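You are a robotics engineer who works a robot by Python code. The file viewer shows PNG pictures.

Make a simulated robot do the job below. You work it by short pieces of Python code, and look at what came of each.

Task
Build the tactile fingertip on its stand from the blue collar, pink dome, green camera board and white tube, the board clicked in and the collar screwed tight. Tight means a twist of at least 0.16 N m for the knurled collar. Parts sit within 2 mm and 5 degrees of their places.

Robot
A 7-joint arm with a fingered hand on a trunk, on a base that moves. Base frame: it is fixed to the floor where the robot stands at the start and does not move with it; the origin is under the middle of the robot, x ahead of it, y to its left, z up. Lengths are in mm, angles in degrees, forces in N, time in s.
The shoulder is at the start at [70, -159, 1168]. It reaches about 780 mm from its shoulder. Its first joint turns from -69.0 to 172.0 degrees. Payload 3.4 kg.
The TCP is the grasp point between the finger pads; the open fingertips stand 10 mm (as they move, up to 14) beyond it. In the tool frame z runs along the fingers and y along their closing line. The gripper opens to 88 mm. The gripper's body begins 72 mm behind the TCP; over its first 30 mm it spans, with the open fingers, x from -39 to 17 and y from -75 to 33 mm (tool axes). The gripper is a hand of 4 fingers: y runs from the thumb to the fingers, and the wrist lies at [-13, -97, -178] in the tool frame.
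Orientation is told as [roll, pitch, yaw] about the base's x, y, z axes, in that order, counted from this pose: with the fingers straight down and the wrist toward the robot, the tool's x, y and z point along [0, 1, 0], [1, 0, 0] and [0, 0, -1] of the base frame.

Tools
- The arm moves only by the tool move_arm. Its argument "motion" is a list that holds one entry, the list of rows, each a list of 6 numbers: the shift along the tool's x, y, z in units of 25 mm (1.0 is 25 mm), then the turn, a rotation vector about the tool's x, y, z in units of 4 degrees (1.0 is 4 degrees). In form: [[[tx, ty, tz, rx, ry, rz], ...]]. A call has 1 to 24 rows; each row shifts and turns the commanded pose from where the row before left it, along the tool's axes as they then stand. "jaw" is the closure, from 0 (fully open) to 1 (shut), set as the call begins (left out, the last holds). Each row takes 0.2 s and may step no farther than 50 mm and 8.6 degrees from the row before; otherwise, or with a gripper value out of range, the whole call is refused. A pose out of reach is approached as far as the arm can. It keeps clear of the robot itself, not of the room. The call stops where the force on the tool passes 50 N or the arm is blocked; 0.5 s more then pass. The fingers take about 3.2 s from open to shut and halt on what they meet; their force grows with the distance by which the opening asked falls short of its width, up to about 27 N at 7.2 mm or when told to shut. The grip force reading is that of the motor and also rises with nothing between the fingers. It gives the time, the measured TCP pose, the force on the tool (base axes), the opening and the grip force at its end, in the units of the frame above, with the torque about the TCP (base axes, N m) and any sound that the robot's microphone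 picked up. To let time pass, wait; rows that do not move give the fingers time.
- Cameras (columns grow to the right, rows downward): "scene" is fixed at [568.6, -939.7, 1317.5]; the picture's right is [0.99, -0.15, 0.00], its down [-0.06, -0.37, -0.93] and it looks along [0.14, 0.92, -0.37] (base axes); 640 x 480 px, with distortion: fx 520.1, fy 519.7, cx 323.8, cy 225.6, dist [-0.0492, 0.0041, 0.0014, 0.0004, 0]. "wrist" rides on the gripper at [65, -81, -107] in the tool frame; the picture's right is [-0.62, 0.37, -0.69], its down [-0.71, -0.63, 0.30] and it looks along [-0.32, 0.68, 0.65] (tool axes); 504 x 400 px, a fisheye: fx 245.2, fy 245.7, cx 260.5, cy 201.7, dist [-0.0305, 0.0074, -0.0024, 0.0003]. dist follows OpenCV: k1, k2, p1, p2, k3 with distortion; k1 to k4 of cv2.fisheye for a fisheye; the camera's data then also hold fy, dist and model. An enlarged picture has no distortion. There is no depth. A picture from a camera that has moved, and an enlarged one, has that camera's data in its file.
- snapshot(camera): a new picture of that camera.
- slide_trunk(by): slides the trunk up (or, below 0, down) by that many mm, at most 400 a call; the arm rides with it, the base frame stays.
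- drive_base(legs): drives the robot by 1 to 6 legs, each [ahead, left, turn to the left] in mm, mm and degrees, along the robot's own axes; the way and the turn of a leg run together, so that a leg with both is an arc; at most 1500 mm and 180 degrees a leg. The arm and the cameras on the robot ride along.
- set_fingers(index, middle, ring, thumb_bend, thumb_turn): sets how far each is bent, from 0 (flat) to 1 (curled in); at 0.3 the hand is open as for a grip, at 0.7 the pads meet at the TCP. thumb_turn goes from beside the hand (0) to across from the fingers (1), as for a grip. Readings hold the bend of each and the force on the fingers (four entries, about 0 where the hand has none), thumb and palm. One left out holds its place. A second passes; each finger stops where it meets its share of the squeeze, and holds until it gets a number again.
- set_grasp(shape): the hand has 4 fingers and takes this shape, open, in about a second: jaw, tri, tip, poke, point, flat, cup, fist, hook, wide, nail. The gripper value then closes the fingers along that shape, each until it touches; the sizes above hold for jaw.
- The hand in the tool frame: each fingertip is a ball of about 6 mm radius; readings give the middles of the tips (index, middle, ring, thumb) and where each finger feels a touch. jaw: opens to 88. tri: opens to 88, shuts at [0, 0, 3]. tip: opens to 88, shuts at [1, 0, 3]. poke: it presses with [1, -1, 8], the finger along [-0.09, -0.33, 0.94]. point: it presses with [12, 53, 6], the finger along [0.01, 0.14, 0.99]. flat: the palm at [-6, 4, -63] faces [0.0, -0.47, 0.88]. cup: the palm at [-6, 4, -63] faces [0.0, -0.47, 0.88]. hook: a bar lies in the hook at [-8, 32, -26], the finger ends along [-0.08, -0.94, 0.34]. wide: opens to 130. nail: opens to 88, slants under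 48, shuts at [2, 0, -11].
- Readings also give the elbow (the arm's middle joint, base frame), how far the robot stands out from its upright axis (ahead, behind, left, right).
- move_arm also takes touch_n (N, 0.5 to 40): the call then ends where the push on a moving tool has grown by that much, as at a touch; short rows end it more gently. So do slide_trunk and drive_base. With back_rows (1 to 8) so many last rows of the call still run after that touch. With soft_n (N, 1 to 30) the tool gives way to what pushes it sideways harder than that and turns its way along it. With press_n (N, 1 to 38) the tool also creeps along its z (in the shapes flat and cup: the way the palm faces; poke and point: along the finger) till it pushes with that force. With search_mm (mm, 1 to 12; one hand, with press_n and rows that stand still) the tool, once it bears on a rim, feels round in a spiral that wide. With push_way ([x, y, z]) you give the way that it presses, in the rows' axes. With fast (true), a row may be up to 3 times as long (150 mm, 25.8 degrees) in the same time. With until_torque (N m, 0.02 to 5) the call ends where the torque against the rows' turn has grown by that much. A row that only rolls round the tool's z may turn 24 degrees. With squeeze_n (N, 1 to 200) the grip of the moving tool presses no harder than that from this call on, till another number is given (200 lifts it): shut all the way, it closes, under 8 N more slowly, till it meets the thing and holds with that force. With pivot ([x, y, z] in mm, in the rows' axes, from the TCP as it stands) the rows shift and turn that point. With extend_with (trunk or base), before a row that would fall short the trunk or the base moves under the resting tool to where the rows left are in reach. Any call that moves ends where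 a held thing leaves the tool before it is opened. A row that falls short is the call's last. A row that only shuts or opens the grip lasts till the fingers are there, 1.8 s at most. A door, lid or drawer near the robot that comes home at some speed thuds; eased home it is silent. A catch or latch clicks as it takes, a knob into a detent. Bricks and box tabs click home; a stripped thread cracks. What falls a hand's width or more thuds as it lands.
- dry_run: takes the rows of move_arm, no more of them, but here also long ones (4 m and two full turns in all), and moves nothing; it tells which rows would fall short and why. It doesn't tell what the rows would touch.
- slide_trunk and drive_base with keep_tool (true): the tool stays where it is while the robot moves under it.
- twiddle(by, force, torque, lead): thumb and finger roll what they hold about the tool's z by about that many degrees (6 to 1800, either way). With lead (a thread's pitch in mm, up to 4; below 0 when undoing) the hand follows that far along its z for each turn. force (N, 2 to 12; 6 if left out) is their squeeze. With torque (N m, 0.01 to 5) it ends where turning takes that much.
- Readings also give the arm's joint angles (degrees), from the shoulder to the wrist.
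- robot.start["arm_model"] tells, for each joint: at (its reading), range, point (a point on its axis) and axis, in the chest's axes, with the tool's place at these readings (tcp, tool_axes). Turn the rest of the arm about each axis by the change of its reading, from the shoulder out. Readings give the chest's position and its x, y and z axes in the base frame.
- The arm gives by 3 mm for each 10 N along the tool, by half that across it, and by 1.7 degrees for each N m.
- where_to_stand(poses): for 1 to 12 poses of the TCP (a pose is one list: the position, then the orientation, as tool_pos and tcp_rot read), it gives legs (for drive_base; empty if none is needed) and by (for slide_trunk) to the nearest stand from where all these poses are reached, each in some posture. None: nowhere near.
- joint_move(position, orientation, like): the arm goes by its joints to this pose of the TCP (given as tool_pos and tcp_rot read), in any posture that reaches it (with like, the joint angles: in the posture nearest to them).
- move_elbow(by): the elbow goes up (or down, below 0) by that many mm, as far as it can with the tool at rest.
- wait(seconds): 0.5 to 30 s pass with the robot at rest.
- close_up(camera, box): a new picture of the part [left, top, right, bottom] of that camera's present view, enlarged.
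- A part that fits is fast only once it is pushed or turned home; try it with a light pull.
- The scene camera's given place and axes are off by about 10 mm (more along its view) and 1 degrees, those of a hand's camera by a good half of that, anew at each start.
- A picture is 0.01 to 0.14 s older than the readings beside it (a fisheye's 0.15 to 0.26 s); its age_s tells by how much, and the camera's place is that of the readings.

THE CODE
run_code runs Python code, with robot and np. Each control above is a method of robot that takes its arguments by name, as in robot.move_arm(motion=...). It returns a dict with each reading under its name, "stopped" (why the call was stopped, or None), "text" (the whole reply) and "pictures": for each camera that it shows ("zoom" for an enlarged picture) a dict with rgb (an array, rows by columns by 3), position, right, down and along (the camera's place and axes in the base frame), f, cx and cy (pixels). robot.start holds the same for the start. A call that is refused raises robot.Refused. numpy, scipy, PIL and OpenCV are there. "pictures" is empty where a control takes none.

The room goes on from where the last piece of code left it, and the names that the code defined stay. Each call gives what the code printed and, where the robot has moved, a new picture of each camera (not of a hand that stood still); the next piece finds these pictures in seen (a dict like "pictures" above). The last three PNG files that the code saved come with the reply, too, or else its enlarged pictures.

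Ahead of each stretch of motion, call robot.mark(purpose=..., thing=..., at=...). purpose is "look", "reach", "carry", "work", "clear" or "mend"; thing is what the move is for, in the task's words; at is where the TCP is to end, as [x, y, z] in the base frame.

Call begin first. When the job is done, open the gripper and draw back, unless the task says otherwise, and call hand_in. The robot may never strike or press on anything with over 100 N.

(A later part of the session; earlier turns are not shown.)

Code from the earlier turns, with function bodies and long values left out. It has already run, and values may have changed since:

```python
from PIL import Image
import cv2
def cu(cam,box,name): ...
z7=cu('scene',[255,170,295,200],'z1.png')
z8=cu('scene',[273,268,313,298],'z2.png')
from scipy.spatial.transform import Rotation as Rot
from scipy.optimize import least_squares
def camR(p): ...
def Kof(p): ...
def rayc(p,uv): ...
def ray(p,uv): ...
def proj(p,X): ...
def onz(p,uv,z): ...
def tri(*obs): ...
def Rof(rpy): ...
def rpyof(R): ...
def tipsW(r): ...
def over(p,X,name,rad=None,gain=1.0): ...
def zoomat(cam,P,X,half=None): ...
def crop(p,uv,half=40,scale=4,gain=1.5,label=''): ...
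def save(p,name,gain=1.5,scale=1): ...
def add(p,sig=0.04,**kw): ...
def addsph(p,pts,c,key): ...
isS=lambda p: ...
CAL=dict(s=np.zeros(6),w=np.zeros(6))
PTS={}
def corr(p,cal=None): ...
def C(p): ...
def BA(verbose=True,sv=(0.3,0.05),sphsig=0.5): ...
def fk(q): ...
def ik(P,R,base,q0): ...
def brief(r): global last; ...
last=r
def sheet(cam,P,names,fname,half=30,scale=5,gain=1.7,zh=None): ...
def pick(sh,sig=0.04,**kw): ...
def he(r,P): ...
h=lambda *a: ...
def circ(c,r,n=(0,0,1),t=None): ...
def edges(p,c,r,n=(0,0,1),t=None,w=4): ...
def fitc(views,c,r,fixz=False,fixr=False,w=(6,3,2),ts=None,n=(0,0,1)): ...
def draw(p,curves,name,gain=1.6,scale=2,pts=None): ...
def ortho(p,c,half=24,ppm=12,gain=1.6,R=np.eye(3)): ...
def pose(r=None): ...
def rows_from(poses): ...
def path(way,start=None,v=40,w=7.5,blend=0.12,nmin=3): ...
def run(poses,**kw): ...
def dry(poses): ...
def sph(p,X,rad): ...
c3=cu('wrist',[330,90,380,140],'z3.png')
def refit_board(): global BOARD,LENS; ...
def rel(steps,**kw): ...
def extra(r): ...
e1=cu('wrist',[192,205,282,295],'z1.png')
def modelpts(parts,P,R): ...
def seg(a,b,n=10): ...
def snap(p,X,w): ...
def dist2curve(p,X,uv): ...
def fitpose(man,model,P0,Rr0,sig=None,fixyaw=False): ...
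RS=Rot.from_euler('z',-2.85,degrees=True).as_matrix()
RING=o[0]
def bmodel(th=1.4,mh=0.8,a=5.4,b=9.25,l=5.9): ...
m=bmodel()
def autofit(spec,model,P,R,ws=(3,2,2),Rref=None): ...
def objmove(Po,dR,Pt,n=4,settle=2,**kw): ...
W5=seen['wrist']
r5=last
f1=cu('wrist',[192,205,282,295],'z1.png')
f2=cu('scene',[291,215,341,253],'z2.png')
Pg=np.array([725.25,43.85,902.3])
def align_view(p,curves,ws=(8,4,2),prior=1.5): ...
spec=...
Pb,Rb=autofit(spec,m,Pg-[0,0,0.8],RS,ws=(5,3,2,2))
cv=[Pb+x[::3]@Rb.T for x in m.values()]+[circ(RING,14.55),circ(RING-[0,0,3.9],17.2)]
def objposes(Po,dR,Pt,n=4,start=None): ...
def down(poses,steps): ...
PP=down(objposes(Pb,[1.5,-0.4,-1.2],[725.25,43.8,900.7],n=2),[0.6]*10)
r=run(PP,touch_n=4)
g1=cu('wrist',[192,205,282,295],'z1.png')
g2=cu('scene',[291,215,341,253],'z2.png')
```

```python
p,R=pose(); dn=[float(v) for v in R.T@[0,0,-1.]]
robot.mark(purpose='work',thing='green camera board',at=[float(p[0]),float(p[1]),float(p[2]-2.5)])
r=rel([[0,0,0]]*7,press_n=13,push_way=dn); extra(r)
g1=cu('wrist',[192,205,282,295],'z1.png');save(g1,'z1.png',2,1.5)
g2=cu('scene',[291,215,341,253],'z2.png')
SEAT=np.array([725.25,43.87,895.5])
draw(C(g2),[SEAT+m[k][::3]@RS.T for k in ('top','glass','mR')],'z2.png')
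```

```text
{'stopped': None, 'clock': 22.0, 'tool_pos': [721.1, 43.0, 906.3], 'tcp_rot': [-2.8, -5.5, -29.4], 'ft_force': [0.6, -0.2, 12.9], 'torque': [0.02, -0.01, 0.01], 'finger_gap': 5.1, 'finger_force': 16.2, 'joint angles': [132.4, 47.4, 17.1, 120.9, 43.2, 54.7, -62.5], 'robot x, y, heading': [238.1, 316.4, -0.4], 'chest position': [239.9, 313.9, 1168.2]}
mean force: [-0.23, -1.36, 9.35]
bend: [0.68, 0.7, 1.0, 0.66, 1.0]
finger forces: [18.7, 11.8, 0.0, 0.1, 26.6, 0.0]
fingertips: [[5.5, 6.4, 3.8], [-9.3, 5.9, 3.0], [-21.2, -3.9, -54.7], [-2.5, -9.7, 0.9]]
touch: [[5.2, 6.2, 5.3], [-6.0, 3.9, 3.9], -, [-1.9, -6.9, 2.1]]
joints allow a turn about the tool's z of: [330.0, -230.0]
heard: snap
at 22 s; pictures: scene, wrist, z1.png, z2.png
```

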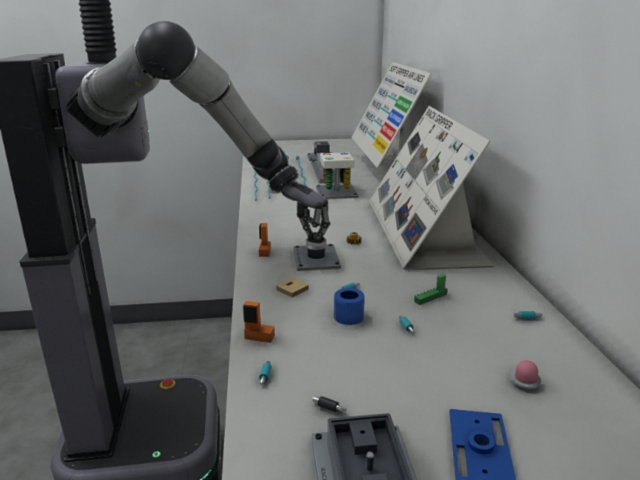

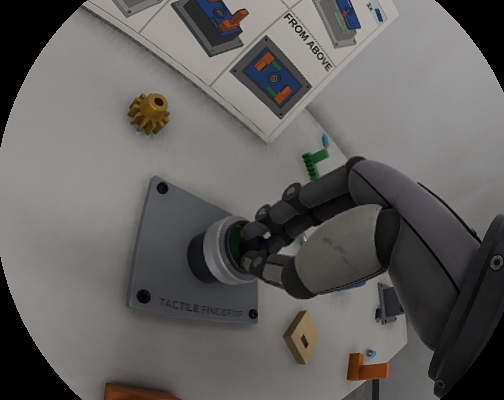

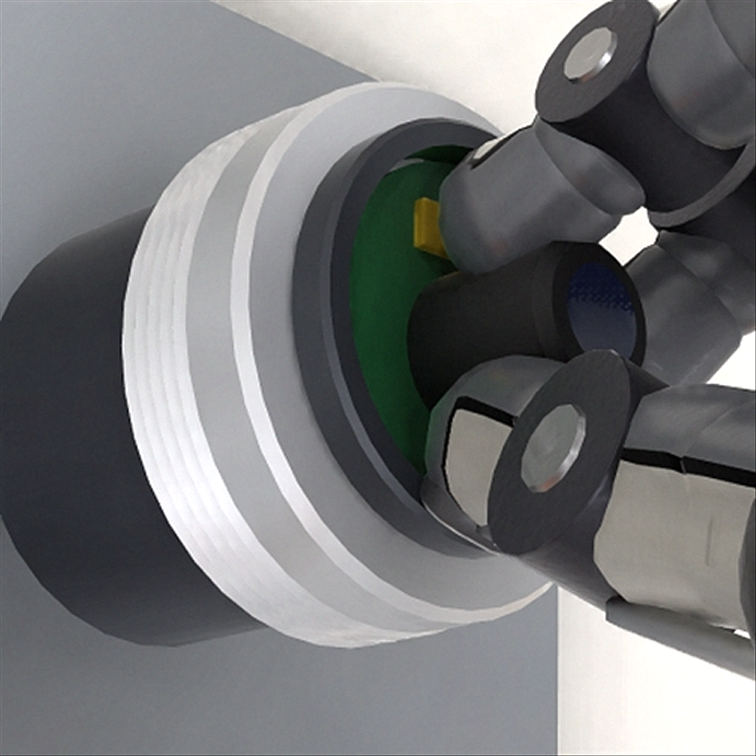

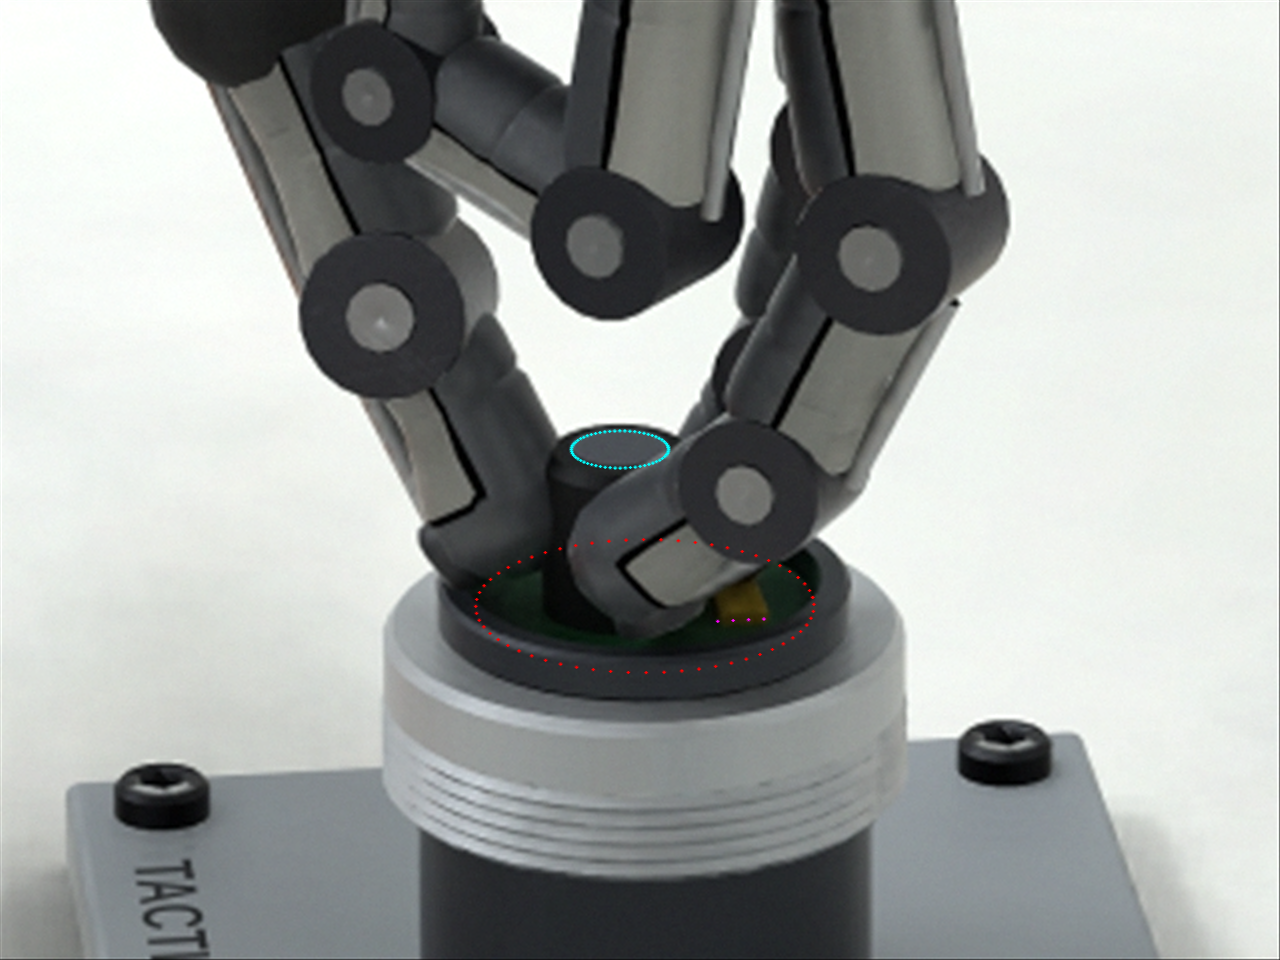

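```python
def wrel(d,n=3,settle=2,**kw):
    p,R=pose(); s=R.T@np.array(d,float)/n
    return rel([list(s)]*n+[[0,0,0]]*settle,**kw)
r=wrel([0,0,4.2],3,3); print(r['mean force'])
if r['mean force'][2]>-1.2 and r['tool_pos'][2]<909:
    r=wrel([0,0,min(1.5,0.35*(r['mean force'][2]+2))],2,3); print(r['mean force'])
extra(r)
g2=cu('scene',[291,215,341,253],'z2.png')
draw(C(g2),[SEAT+m[k][::3]@RS.T for k in ('top','glass','mR')],'z2.png',scale=1.5)
```

```text
{'stopped': None, 'clock': 23.3, 'tool_pos': [720.9, 43.4, 906.6], 'tcp_rot': [-2.6, -5.3, -29.5], 'ft_force': [0.7, -0.8, 6.1], 'torque': [0.04, 0.01, 0.04], 'finger_gap': 4.1, 'finger_force': 15.8, 'joint angles': [132.9, 47.6, 16.8, 121.1, 43.3, 54.6, -62.6], 'robot x, y, heading': [238.1, 316.4, -0.4], 'chest position': [239.5, 313.3, 1168.7]}
[0.05, 0.07, 6.08]
{'stopped': None, 'clock': 24.4, 'tool_pos': [721.9, 44.6, 906.3], 'tcp_rot': [-2.6, -5.2, -29.3], 'ft_force': [2.4, 0.4, 2.2], 'torque': [0.06, 0.06, 0.05], 'finger_gap': 4.9, 'finger_force': 15.6, 'joint angles': [133.0, 47.4, 16.8, 121.0, 43.7, 54.4, -62.9], 'robot x, y, heading': [238.1, 316.4, -0.4], 'chest position': [241.8, 312.8, 1168.3]}
[0.88, -0.35, 2.49]
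mean force: [0.88, -0.35, 2.49]
bend: [0.67, 0.7, 1.0, 0.65, 1.0]
finger forces: [17.3, 11.3, 0.1, 0.0, 27.8, 0.0]
fingertips: [[1.9, 8.6, 3.8], [-8.9, 5.2, 2.9], [-21.2, -3.9, -54.7], [-1.9, -9.4, 2.1]]
touch: [[0.3, 6.5, 4.0], [-6.7, 3.1, 3.9], -, [-0.8, -8.0, 2.7]]
joints allow a turn about the tool's z of: [330.0, -230.0]
at 24 s; pictures: scene, wrist, z2.png
```

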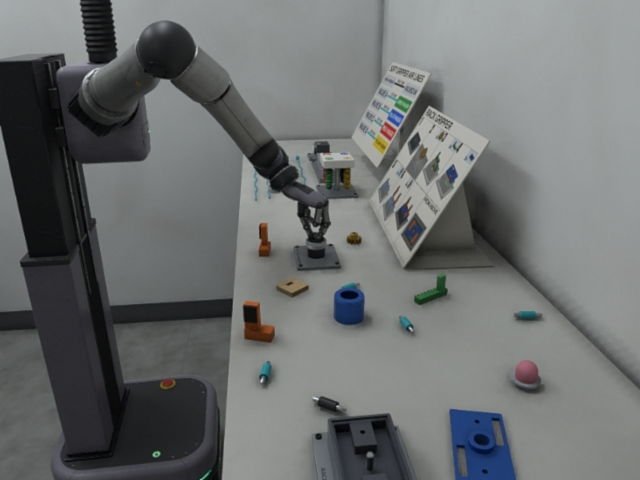

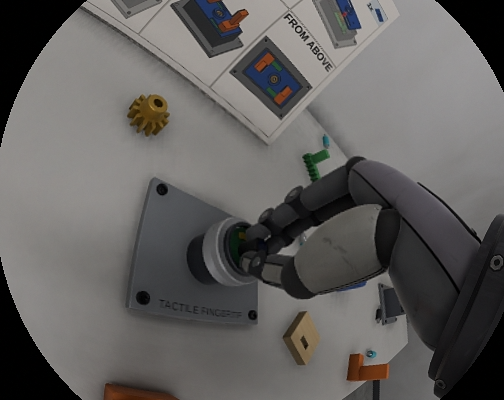

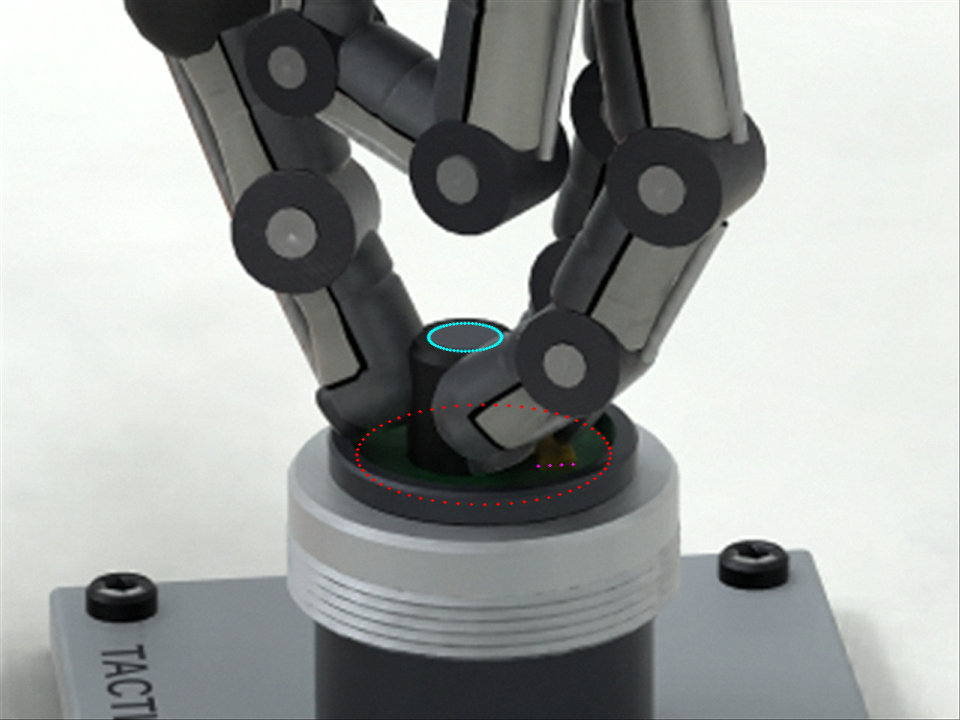

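```python
r=wrel([0,0,2.1],2,3); extra(r)
g2=cu('scene',[291,215,341,253],'z2.png')
draw(C(g2),[SEAT+m[k][::3]@RS.T for k in ('top','glass','mR')],'z2.png',scale=1.5)
Vt=[C(z7),C(c3)]
print('tube hole',fitc(Vt,PTS['tube'],12.8))
print('tube base from scene',[onz(C(z7),(330,366),z) for z in (849,850,851)])
print('block bottom z', [ (z,onz(C(z8),(308,455),z),onz(C(z8),(308,385),860)) for z in (849,850,851)])
```

```text
{'stopped': None, 'clock': 25.8, 'tool_pos': [721.2, 43.6, 907.8], 'tcp_rot': [-2.7, -5.1, -29.5], 'ft_force': [1.3, -1.1, 0.0], 'torque': [-0.01, 0.05, 0.02], 'finger_gap': 4.0, 'finger_force': 16.0, 'joint angles': [133.1, 47.3, 16.8, 121.3, 43.9, 54.7, -62.8], 'robot x, y, heading': [238.1, 316.4, -0.4], 'chest position': [242.0, 312.5, 1168.3]}
mean force: [0.6, -1.97, 0.4]
bend: [0.68, 0.7, 1.0, 0.66, 1.0]
finger forces: [16.2, 13.8, 0.0, 0.1, 20.0, 0.0]
fingertips: [[5.9, 7.1, 4.4], [-9.3, 6.0, 3.1], [-21.2, -3.9, -54.7], [-1.3, -9.8, 2.3]]
touch: [[4.6, 5.2, 4.3], [-5.7, 4.4, 5.8], -, [-1.0, -7.0, 3.0]]
joints allow a turn about the tool's z of: [330.0, -230.0]
tube hole (array([681.87, 522.75, 875.87]), 12.87, 0.011)
tube base from scene [array([680.21, 504.84, 849.  ]), array([679.96, 501.79, 850.  ]), array([679.72, 498.74, 851.  ])]
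block bottom z [(849, array([ 655.01, -111.95,  849.  ]), array([ 655.  , -113.82,  860.  ])), (850, array([ 654.82, -113.7 ,  850.  ]), array([ 655.  , -113.82,  860.  ])), (851, array([ 654.63, -115.45,  851.  ]), array([ 655.  , -113.82,  860.  ]))]
at 26 s; pictures: scene, wrist, z2.png
```

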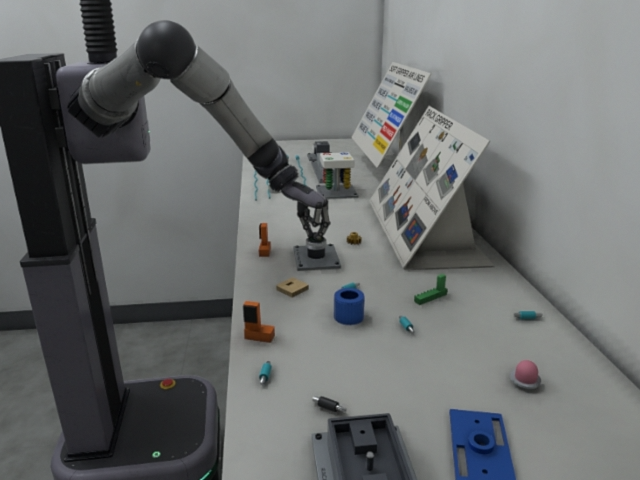

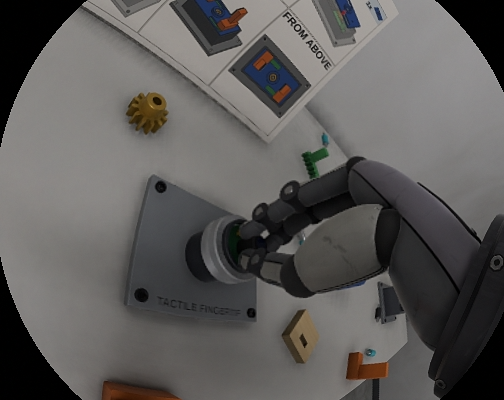

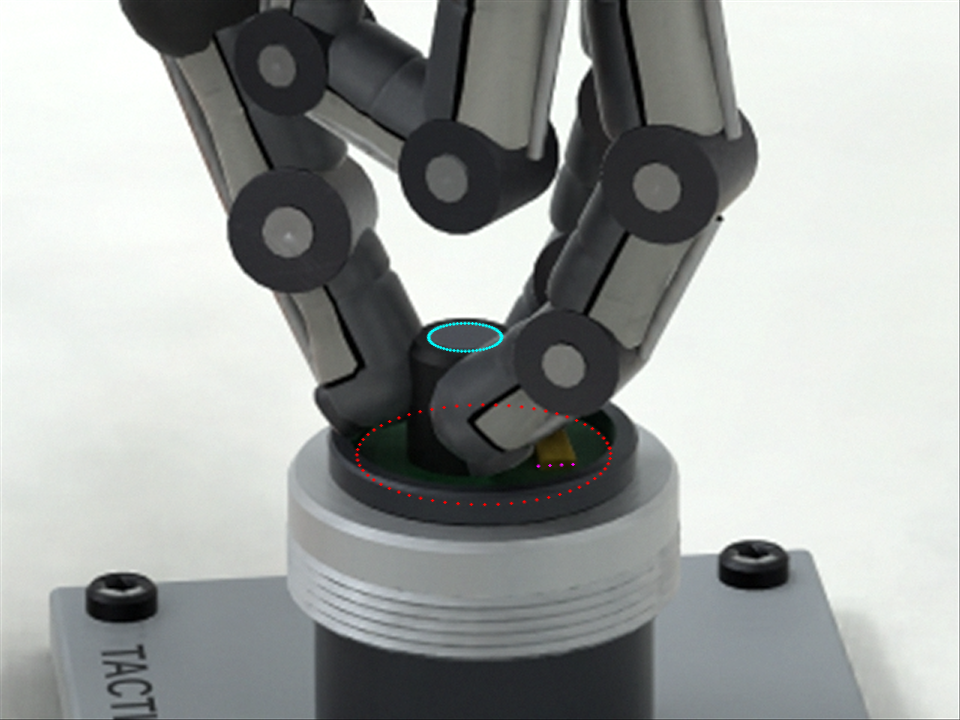

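```python
r=wrel([0,0,1.5],2,3); extra(r)
g2=cu('scene',[291,215,341,253],'z2.png')
draw(C(g2),[SEAT+m[k][::3]@RS.T for k in ('top','glass','mR')],'z2.png',scale=1.5)
```

```text
{'stopped': None, 'clock': 26.9, 'tool_pos': [721.5, 43.6, 908.2], 'tcp_rot': [-2.6, -5.2, -29.5], 'ft_force': [1.4, 0.7, -5.6], 'torque': [0.02, 0.0, 0.01], 'finger_gap': 3.8, 'finger_force': 16.4, 'joint angles': [133.4, 47.3, 16.8, 121.3, 44.1, 54.5, -62.9], 'robot x, y, heading': [238.1, 316.4, -0.4], 'chest position': [241.2, 312.1, 1168.1]}
mean force: [0.9, 0.11, -4.53]
bend: [0.68, 0.7, 1.0, 0.66, 1.0]
finger forces: [15.0, 12.4, 0.0, 0.0, 16.7, 0.0]
fingertips: [[4.7, 6.5, 4.4], [-9.1, 6.3, 3.8], [-21.2, -3.9, -54.7], [-2.4, -10.3, 1.9]]
touch: [[3.7, 4.7, 3.4], [-5.6, 4.5, 3.8], -, [-0.1, -6.1, 3.4]]
joints allow a turn about the tool's z of: [330.0, -230.0]
at 27 s; pictures: scene, wrist, z2.png
```

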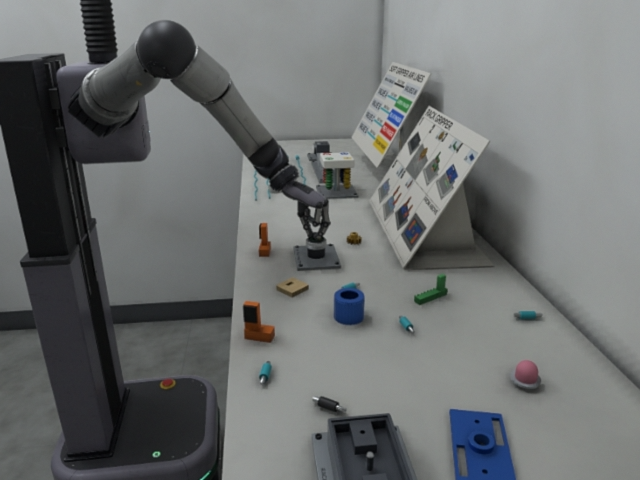

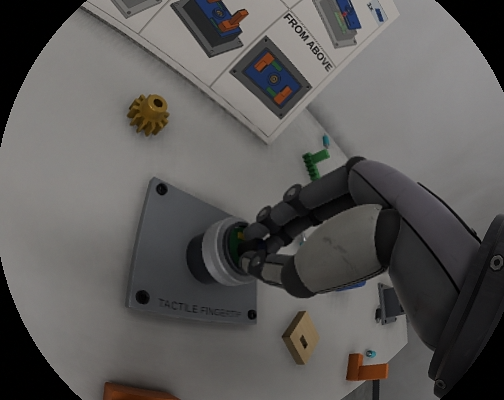

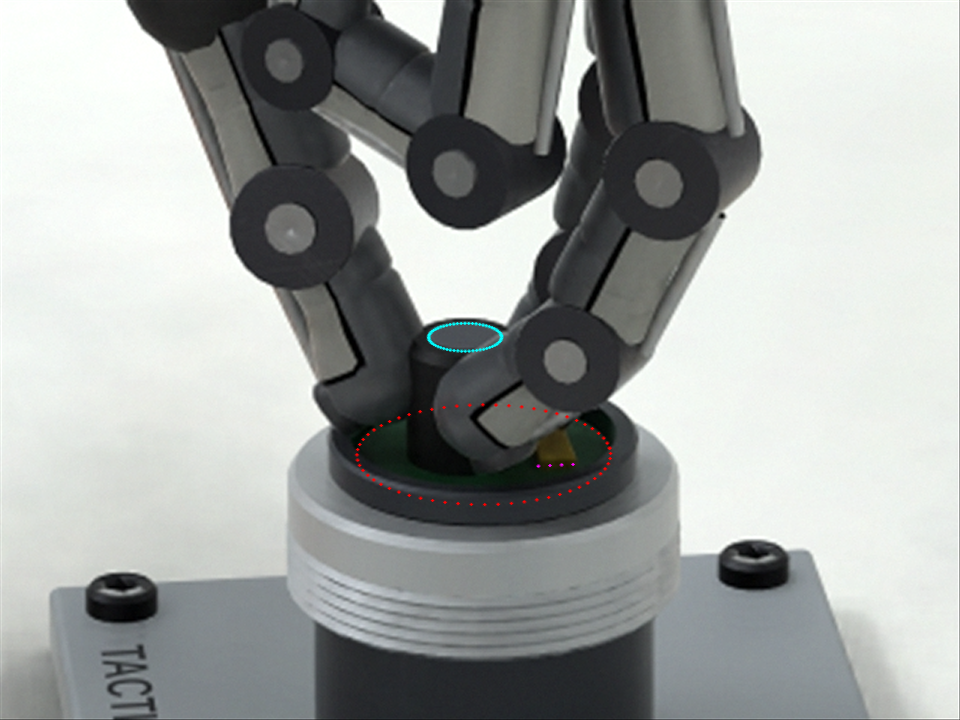

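```python
TUBE=np.array([681.9,522.7,875.9])
ims=[]
for p in (z7,c3):
    im=ortho(C(p),[TUBE[0],TUBE[1],857.5],90,3.5,1.3); cv2.circle(im,(315,315),int(21*3.5),(255,0,0),1); ims.append(im)
Image.fromarray(np.hstack(ims)).save('z1.png')
p,R=pose()
for yw in (50,65,80):
    PP=path([(p+[0,0,70],[0,0,-25]),([682,480,960],[0,0,yw-5]),([682,522,915],[0,0,yw]),([682,522,870],[0,0,yw])],v=40)
    dry(PP)
```

```text
19 rows
every row is in reach
fingertips at the last pose, as now bent (base frame): [[682.0, 530.0, 867.0], [692.0, 521.0, 867.0], [695.0, 505.0, 926.0], [677.0, 513.0, 869.0]]
19 rows
every row is in reach
fingertips at the last pose, as now bent (base frame): [[680.0, 530.0, 867.0], [693.0, 523.0, 867.0], [699.0, 509.0, 926.0], [679.0, 512.0, 869.0]]
21 rows
every row is in reach
fingertips at the last pose, as now bent (base frame): [[678.0, 530.0, 868.0], [692.0, 526.0, 868.0], [702.0, 514.0, 927.0], [682.0, 512.0, 870.0]]
at 27 s; pictures: scene, wrist, z1.png
```

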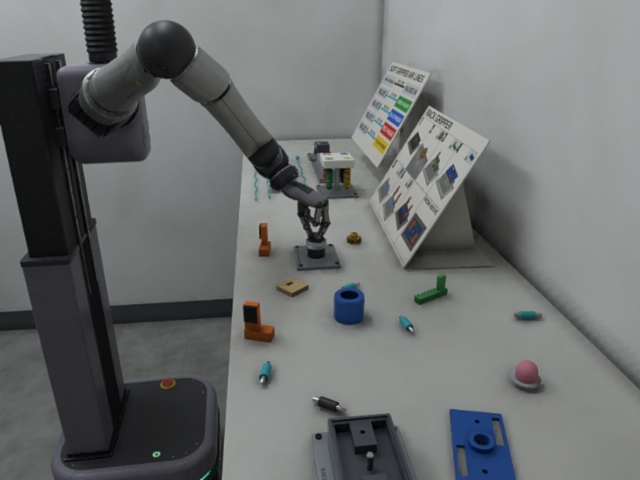

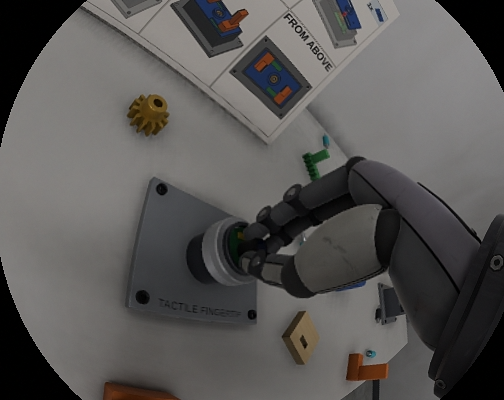

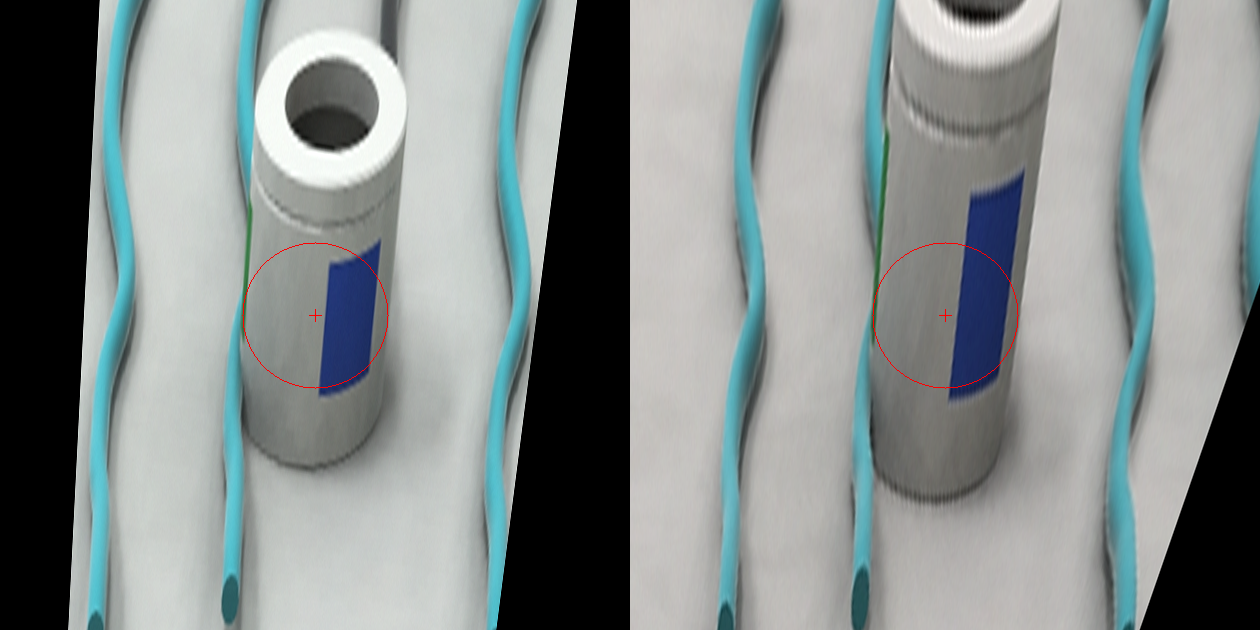

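```python
p,R=pose()
robot.mark(purpose='clear',thing='green camera board',at=[float(p[0]),float(p[1]),960])
r=rel([[0,0,0]],jaw=0.72)
robot.mark(purpose='reach',thing='white tube',at=[682,522,870])
p,R=pose()
PP=path([(p+[0,0,75],[0,0,-25]),([682,485,965],[0,0,60]),([682,522,935],[0,0,65]),([682,522,903],[0,0,65])],v=42)
r=run(PP+[PP[-1]],jaw=0.34); extra(r)
```

```text
{'stopped': None, 'clock': 28.8, 'tool_pos': [720.2, 43.8, 908.7], 'tcp_rot': [-2.8, -5.1, -29.5], 'ft_force': [0.2, 0.1, -0.1], 'torque': [0.0, 0.03, 0.0], 'finger_gap': 26.3, 'finger_force': 0.1, 'joint angles': [133.2, 47.2, 16.8, 121.2, 44.0, 54.6, -62.8], 'robot x, y, heading': [238.1, 316.4, -0.4], 'chest position': [240.1, 312.7, 1168.3]}
{'stopped': None, 'clock': 33.7, 'tool_pos': [682.7, 522.3, 903.9], 'tcp_rot': [0.2, -0.2, 64.9], 'ft_force': [-0.1, -0.4, 0.3], 'torque': [0.03, -0.03, -0.01], 'finger_gap': 57.2, 'finger_force': 0.0, 'joint angles': [112.6, -6.7, 48.8, 89.1, 95.7, 15.0, -147.4], 'robot x, y, heading': [238.1, 316.4, -0.4], 'chest position': [240.8, 312.7, 1168.7]}
bend: [0.43, 0.44, 0.95, 0.45, 0.99]
finger forces: [0.0, 0.0, 0.0, 0.0, 0.1, 0.0]
fingertips: [[6.4, 34.4, 2.4], [-6.5, 35.0, 4.1], [-21.0, -5.5, -46.8], [0.9, -35.5, 2.6]]
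joints allow a turn about the tool's z of: [0.0, 0.0]
at 34 s; pictures: scene, wrist
```

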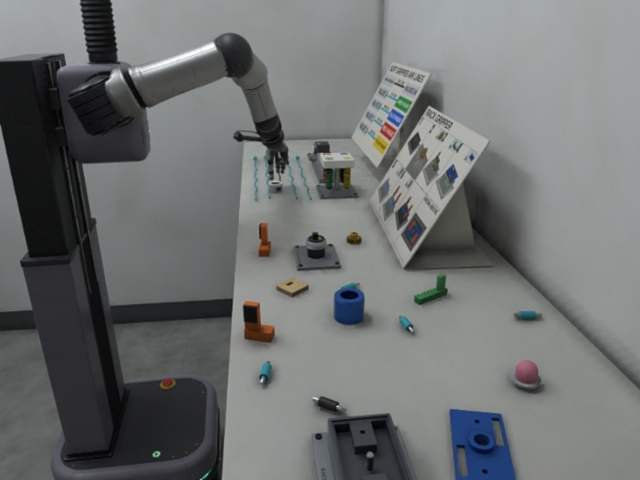

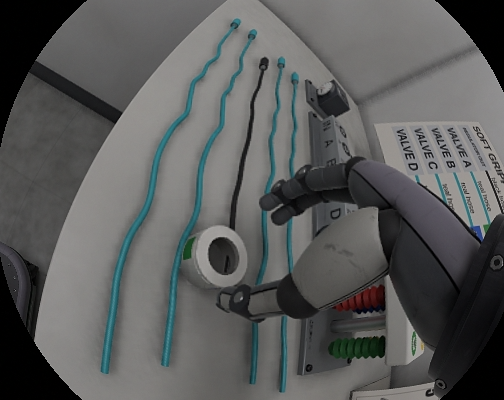

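```python
W6=seen['wrist']; r6=last; he(r6,W6)
i1=cu('wrist',[160,185,300,325],'z1.png')
draw(C(i1),[circ(TUBE,12.87),circ(TUBE,21),circ(TUBE-[0,0,26],21)],'z1.png',1.5)
i2=cu('scene',[250,150,310,200],'z2.png')
draw(C(i2),[circ(TUBE,12.87)]+sph(C(i2),tipsW(r6)[[0,1,3]],6),'z2.png',1.3,1.5)
i3=cu('scene',[296,226,336,256],'z3.png')
draw(C(i3),[SEAT+m[k][::3]@RS.T for k in ('glass','mR')],'z3.png',scale=1.5)
```

```text
hand-eye [  64.12  -81.61 -107.26] [-0.14  0.07  0.1 ]
at 34 s; pictures: z1.png, z2.png, z3.png
```

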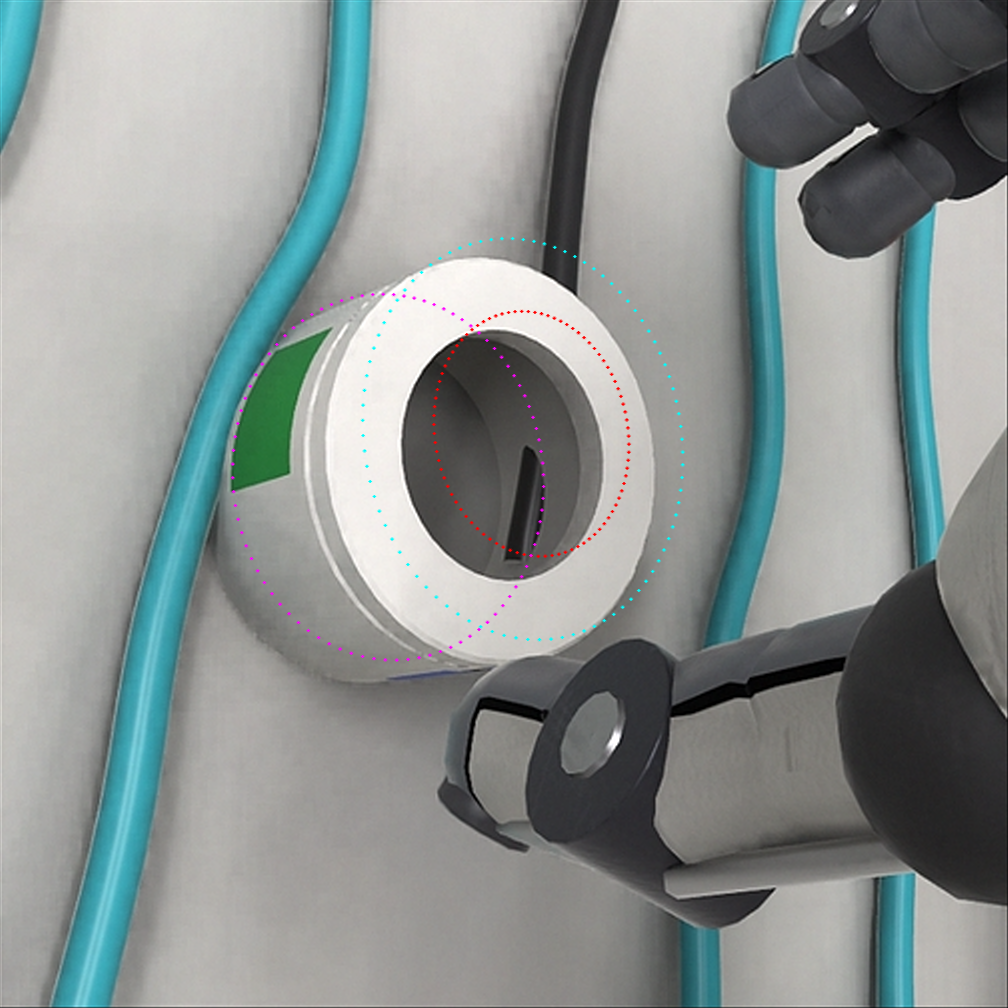

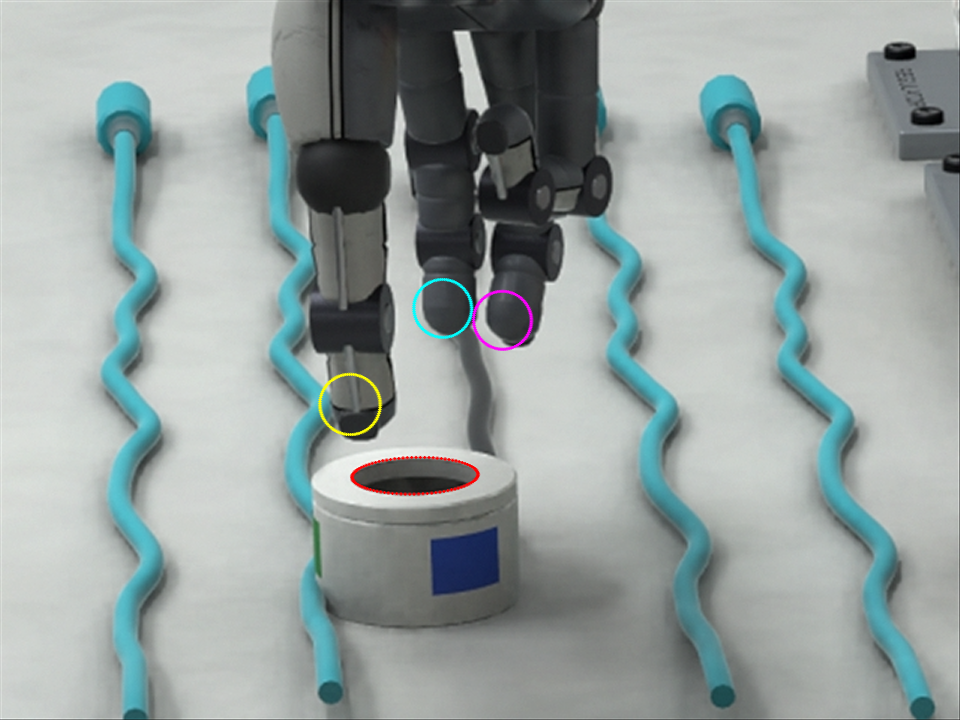

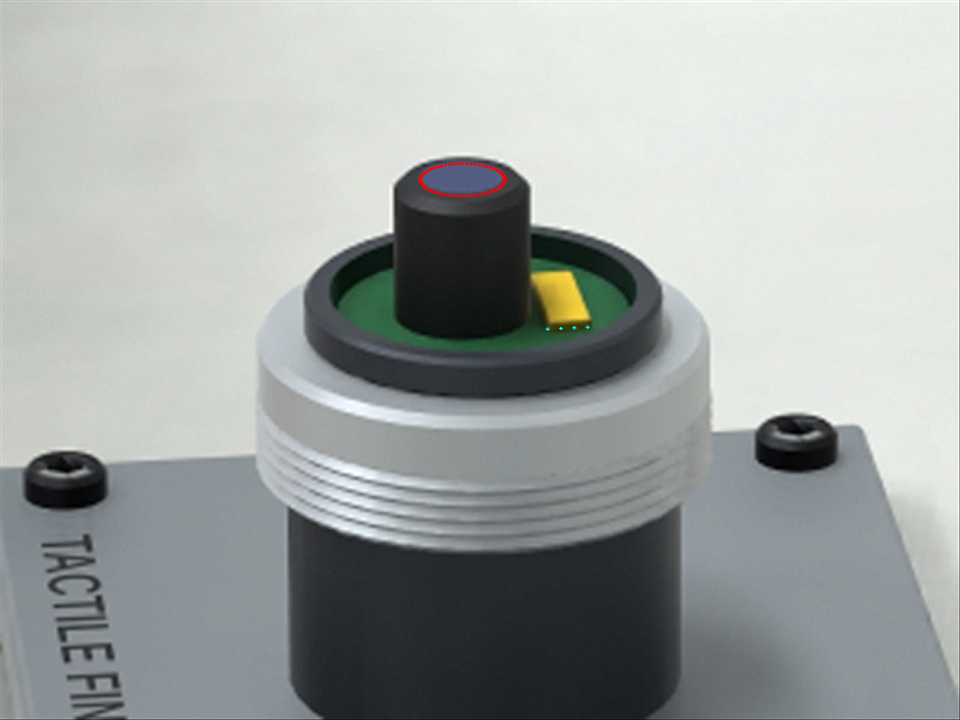

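```python
g=onz(C(i1),h(502,455),876)
print(g)
a=fitc([C(i1)],g,12.87,fixr=True);print('wrist only',a)
b=fitc([C(i1),C(z7)],a[0],12.87,w=(5,3,2));print('both',b)
c=fitc([C(i1)],b[0],20.8,fixz=True,ts=[np.arange(-60,90,3)]);print('outer',c)
p,R=pose();print('tube top in tool',R.T@(b[0]-p),R.T@(a[0]-p))
```

```text
[677.96 519.01 876.  ]
wrist only (array([678.96, 519.75, 875.37]), 12.87, 0.001)
both (array([678.31, 519.42, 876.35]), 12.77, 0.029)
outer (array([677.97, 519.3 , 876.35]), 20.54, 0.008)
tube top in tool [ 2.66 -4.57 27.54] [ 2.21 -3.99 28.52]
at 34 s; pictures: none, as the robot has not moved
```

```python
TUBE=b[0]
robot.mark(purpose='reach',thing='white tube',at=[678.4,519.1,870])
r=rel([[1.1,-2.2,5],[1.1,-2.1,10],[0.2,-0.4,10],[0,0,6],[0,0,3]])
r=rel([[0,0,0]],jaw=1,squeeze_n=9); extra(r)
j1=cu('wrist',[185,180,315,310],'z1.png')
draw(C(j1),[circ(TUBE,12.87),circ(TUBE,20.6),circ(TUBE-[0,0,26],21)],'z1.png',1.5,1.5)
j2=cu('scene',[250,160,310,205],'z2.png')
draw(C(j2),[circ(TUBE,12.87)],'z2.png',1.3,1.5)
```

```text
{'stopped': None, 'clock': 35.0, 'tool_pos': [678.2, 517.5, 870.7], 'tcp_rot': [0.2, -0.2, 64.8], 'ft_force': [0.8, -0.5, 0.6], 'torque': [-0.03, 0.0, 0.0], 'finger_gap': 57.2, 'finger_force': 0.1, 'joint angles': [109.6, -8.8, 45.1, 88.4, 82.9, 11.7, -135.0], 'robot x, y, heading': [238.1, 316.4, -0.4], 'chest position': [240.9, 312.8, 1168.4]}
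{'stopped': None, 'clock': 36.8, 'tool_pos': [678.1, 517.5, 870.8], 'tcp_rot': [0.2, -0.2, 64.9], 'ft_force': [-0.6, -0.2, 0.2], 'torque': [0.01, 0.0, 0.0], 'finger_gap': 34.1, 'finger_force': 9.3, 'joint angles': [109.6, -8.8, 45.1, 88.4, 82.9, 11.7, -135.0], 'robot x, y, heading': [238.1, 316.4, -0.4], 'chest position': [240.8, 312.7, 1168.4]}
mean force: [-0.02, 0.2, 0.25]
bend: [0.54, 0.54, 0.99, 0.54, 1.0]
finger forces: [4.4, 4.5, 0.0, 0.1, 8.7, 0.1]
fingertips: [[7.2, 23.1, 3.9], [-6.9, 22.5, 3.7], [-20.9, -5.7, -51.1], [0.3, -25.6, 3.1]]
touch: [[6.6, 20.3, 4.6], [-5.9, 19.1, 4.3], -, [-0.1, -21.2, 2.8]]
joints allow a turn about the tool's z of: [0.0, 0.0]
at 37 s; pictures: scene, wrist, z1.png, z2.png
```

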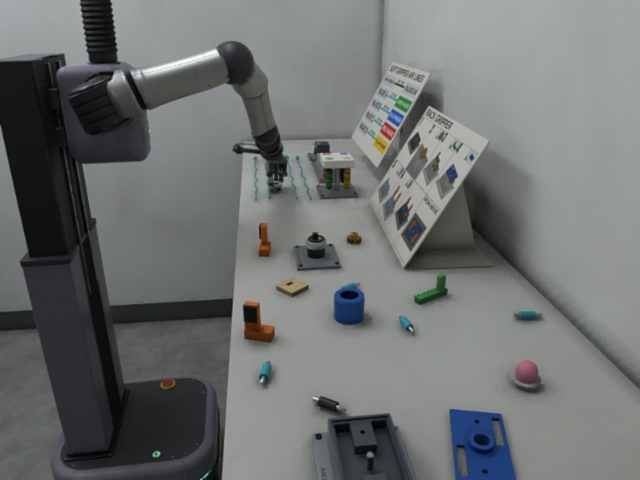

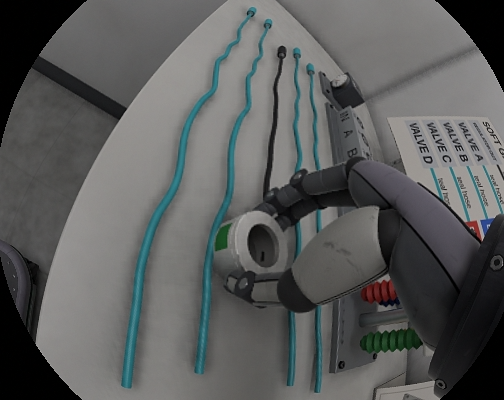

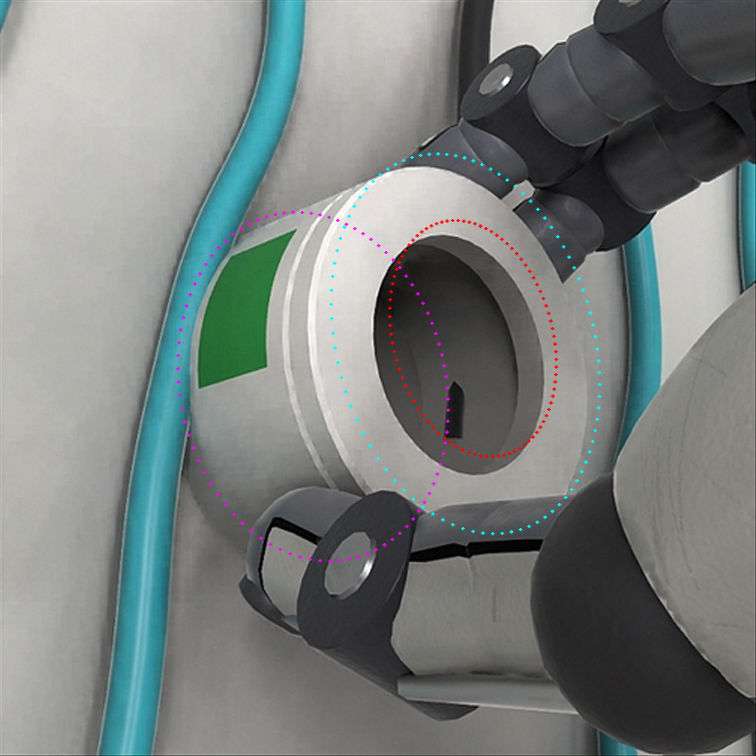

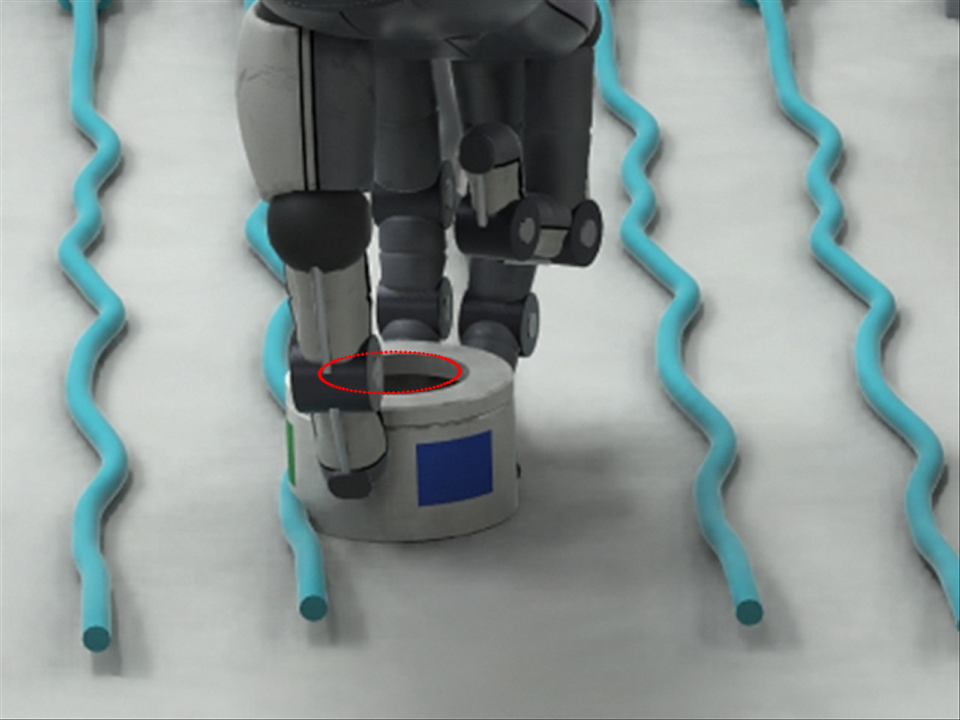

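```python
p,R=pose()
PP=path([(p+[0,0,70],[0,0,65]),([700,330,975],[0,0,50]),([725.2,44,975],[0,0,25]),([725.2,44,932],[0,0,25])],v=36)
t=robot.dry_run(motion=[rows_from(PP)[:24]])['text'];print(len(PP),t)
if 'every row is in reach' in t:
    robot.mark(purpose='carry',thing='white tube',at=[725.2,44,914.5])
    r=run(PP+[PP[-1]]*2); extra(r)
```

```text
21 every row is in reach
fingertips at the last pose, as now bent (base frame): [[745.0, 61.0, 929.0], [751.0, 49.0, 929.0], [730.0, 24.0, 984.0], [704.0, 35.0, 929.0]]
{'stopped': None, 'clock': 43.3, 'tool_pos': [728.0, 45.1, 930.9], 'tcp_rot': [-0.1, -0.2, 24.8], 'ft_force': [-0.6, -2.0, -1.0], 'torque': [0.02, 0.0, 0.02], 'finger_gap': 33.9, 'finger_force': 9.5, 'joint angles': [146.0, 43.2, -3.5, 109.6, -0.2, -6.2, -61.8], 'robot x, y, heading': [238.1, 316.4, -0.4], 'chest position': [240.7, 311.8, 1168.3]}
mean force: [0.19, -0.2, -0.21]
bend: [0.54, 0.55, 1.0, 0.54, 1.0]
finger forces: [4.2, 4.4, 0.0, 0.1, 8.4, 0.0]
fingertips: [[7.4, 22.5, 3.6], [-6.9, 22.5, 3.7], [-21.0, -4.1, -55.1], [0.5, -24.8, 3.0]]
touch: [[6.1, 19.0, 3.2], [-6.1, 19.9, 3.0], -, [0.9, -21.2, 2.7]]
joints allow a turn about the tool's z of: [70.0, -160.0]
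at 43 s; pictures: scene, wrist
```

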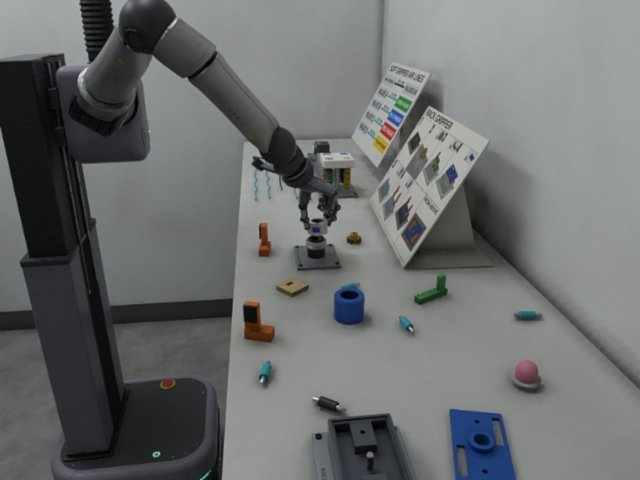

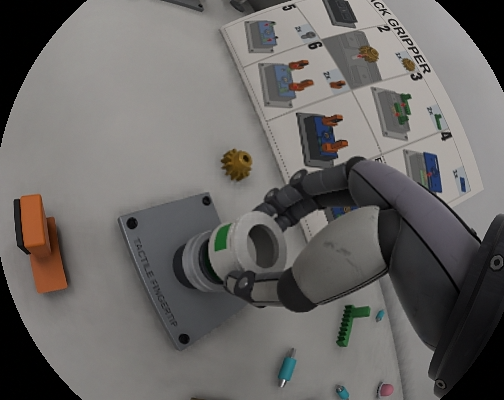

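```python
W7=seen['wrist']; r7=last; he(r7,W7)
p,R=pose(); Pg=p+R@[0,-0.5,-5]
k1=cu('wrist',[160,180,310,330],'z1.png')
k2=cu('scene',[286,208,346,253],'z2.png')
cv=[circ(Pg,12.8),circ(Pg,20.5),circ(Pg-[0,0,25.5],21),circ(RING,14.55),circ(RING-[0,0,3.7],17.05)]
draw(C(k1),cv,'z1.png',1.5);draw(C(k2),cv,'z2.png',1.3)
```

```text
hand-eye [  65.56  -80.4  -106.7 ] [-0.1   0.14 -0.01]
at 43 s; pictures: z1.png, z2.png
```

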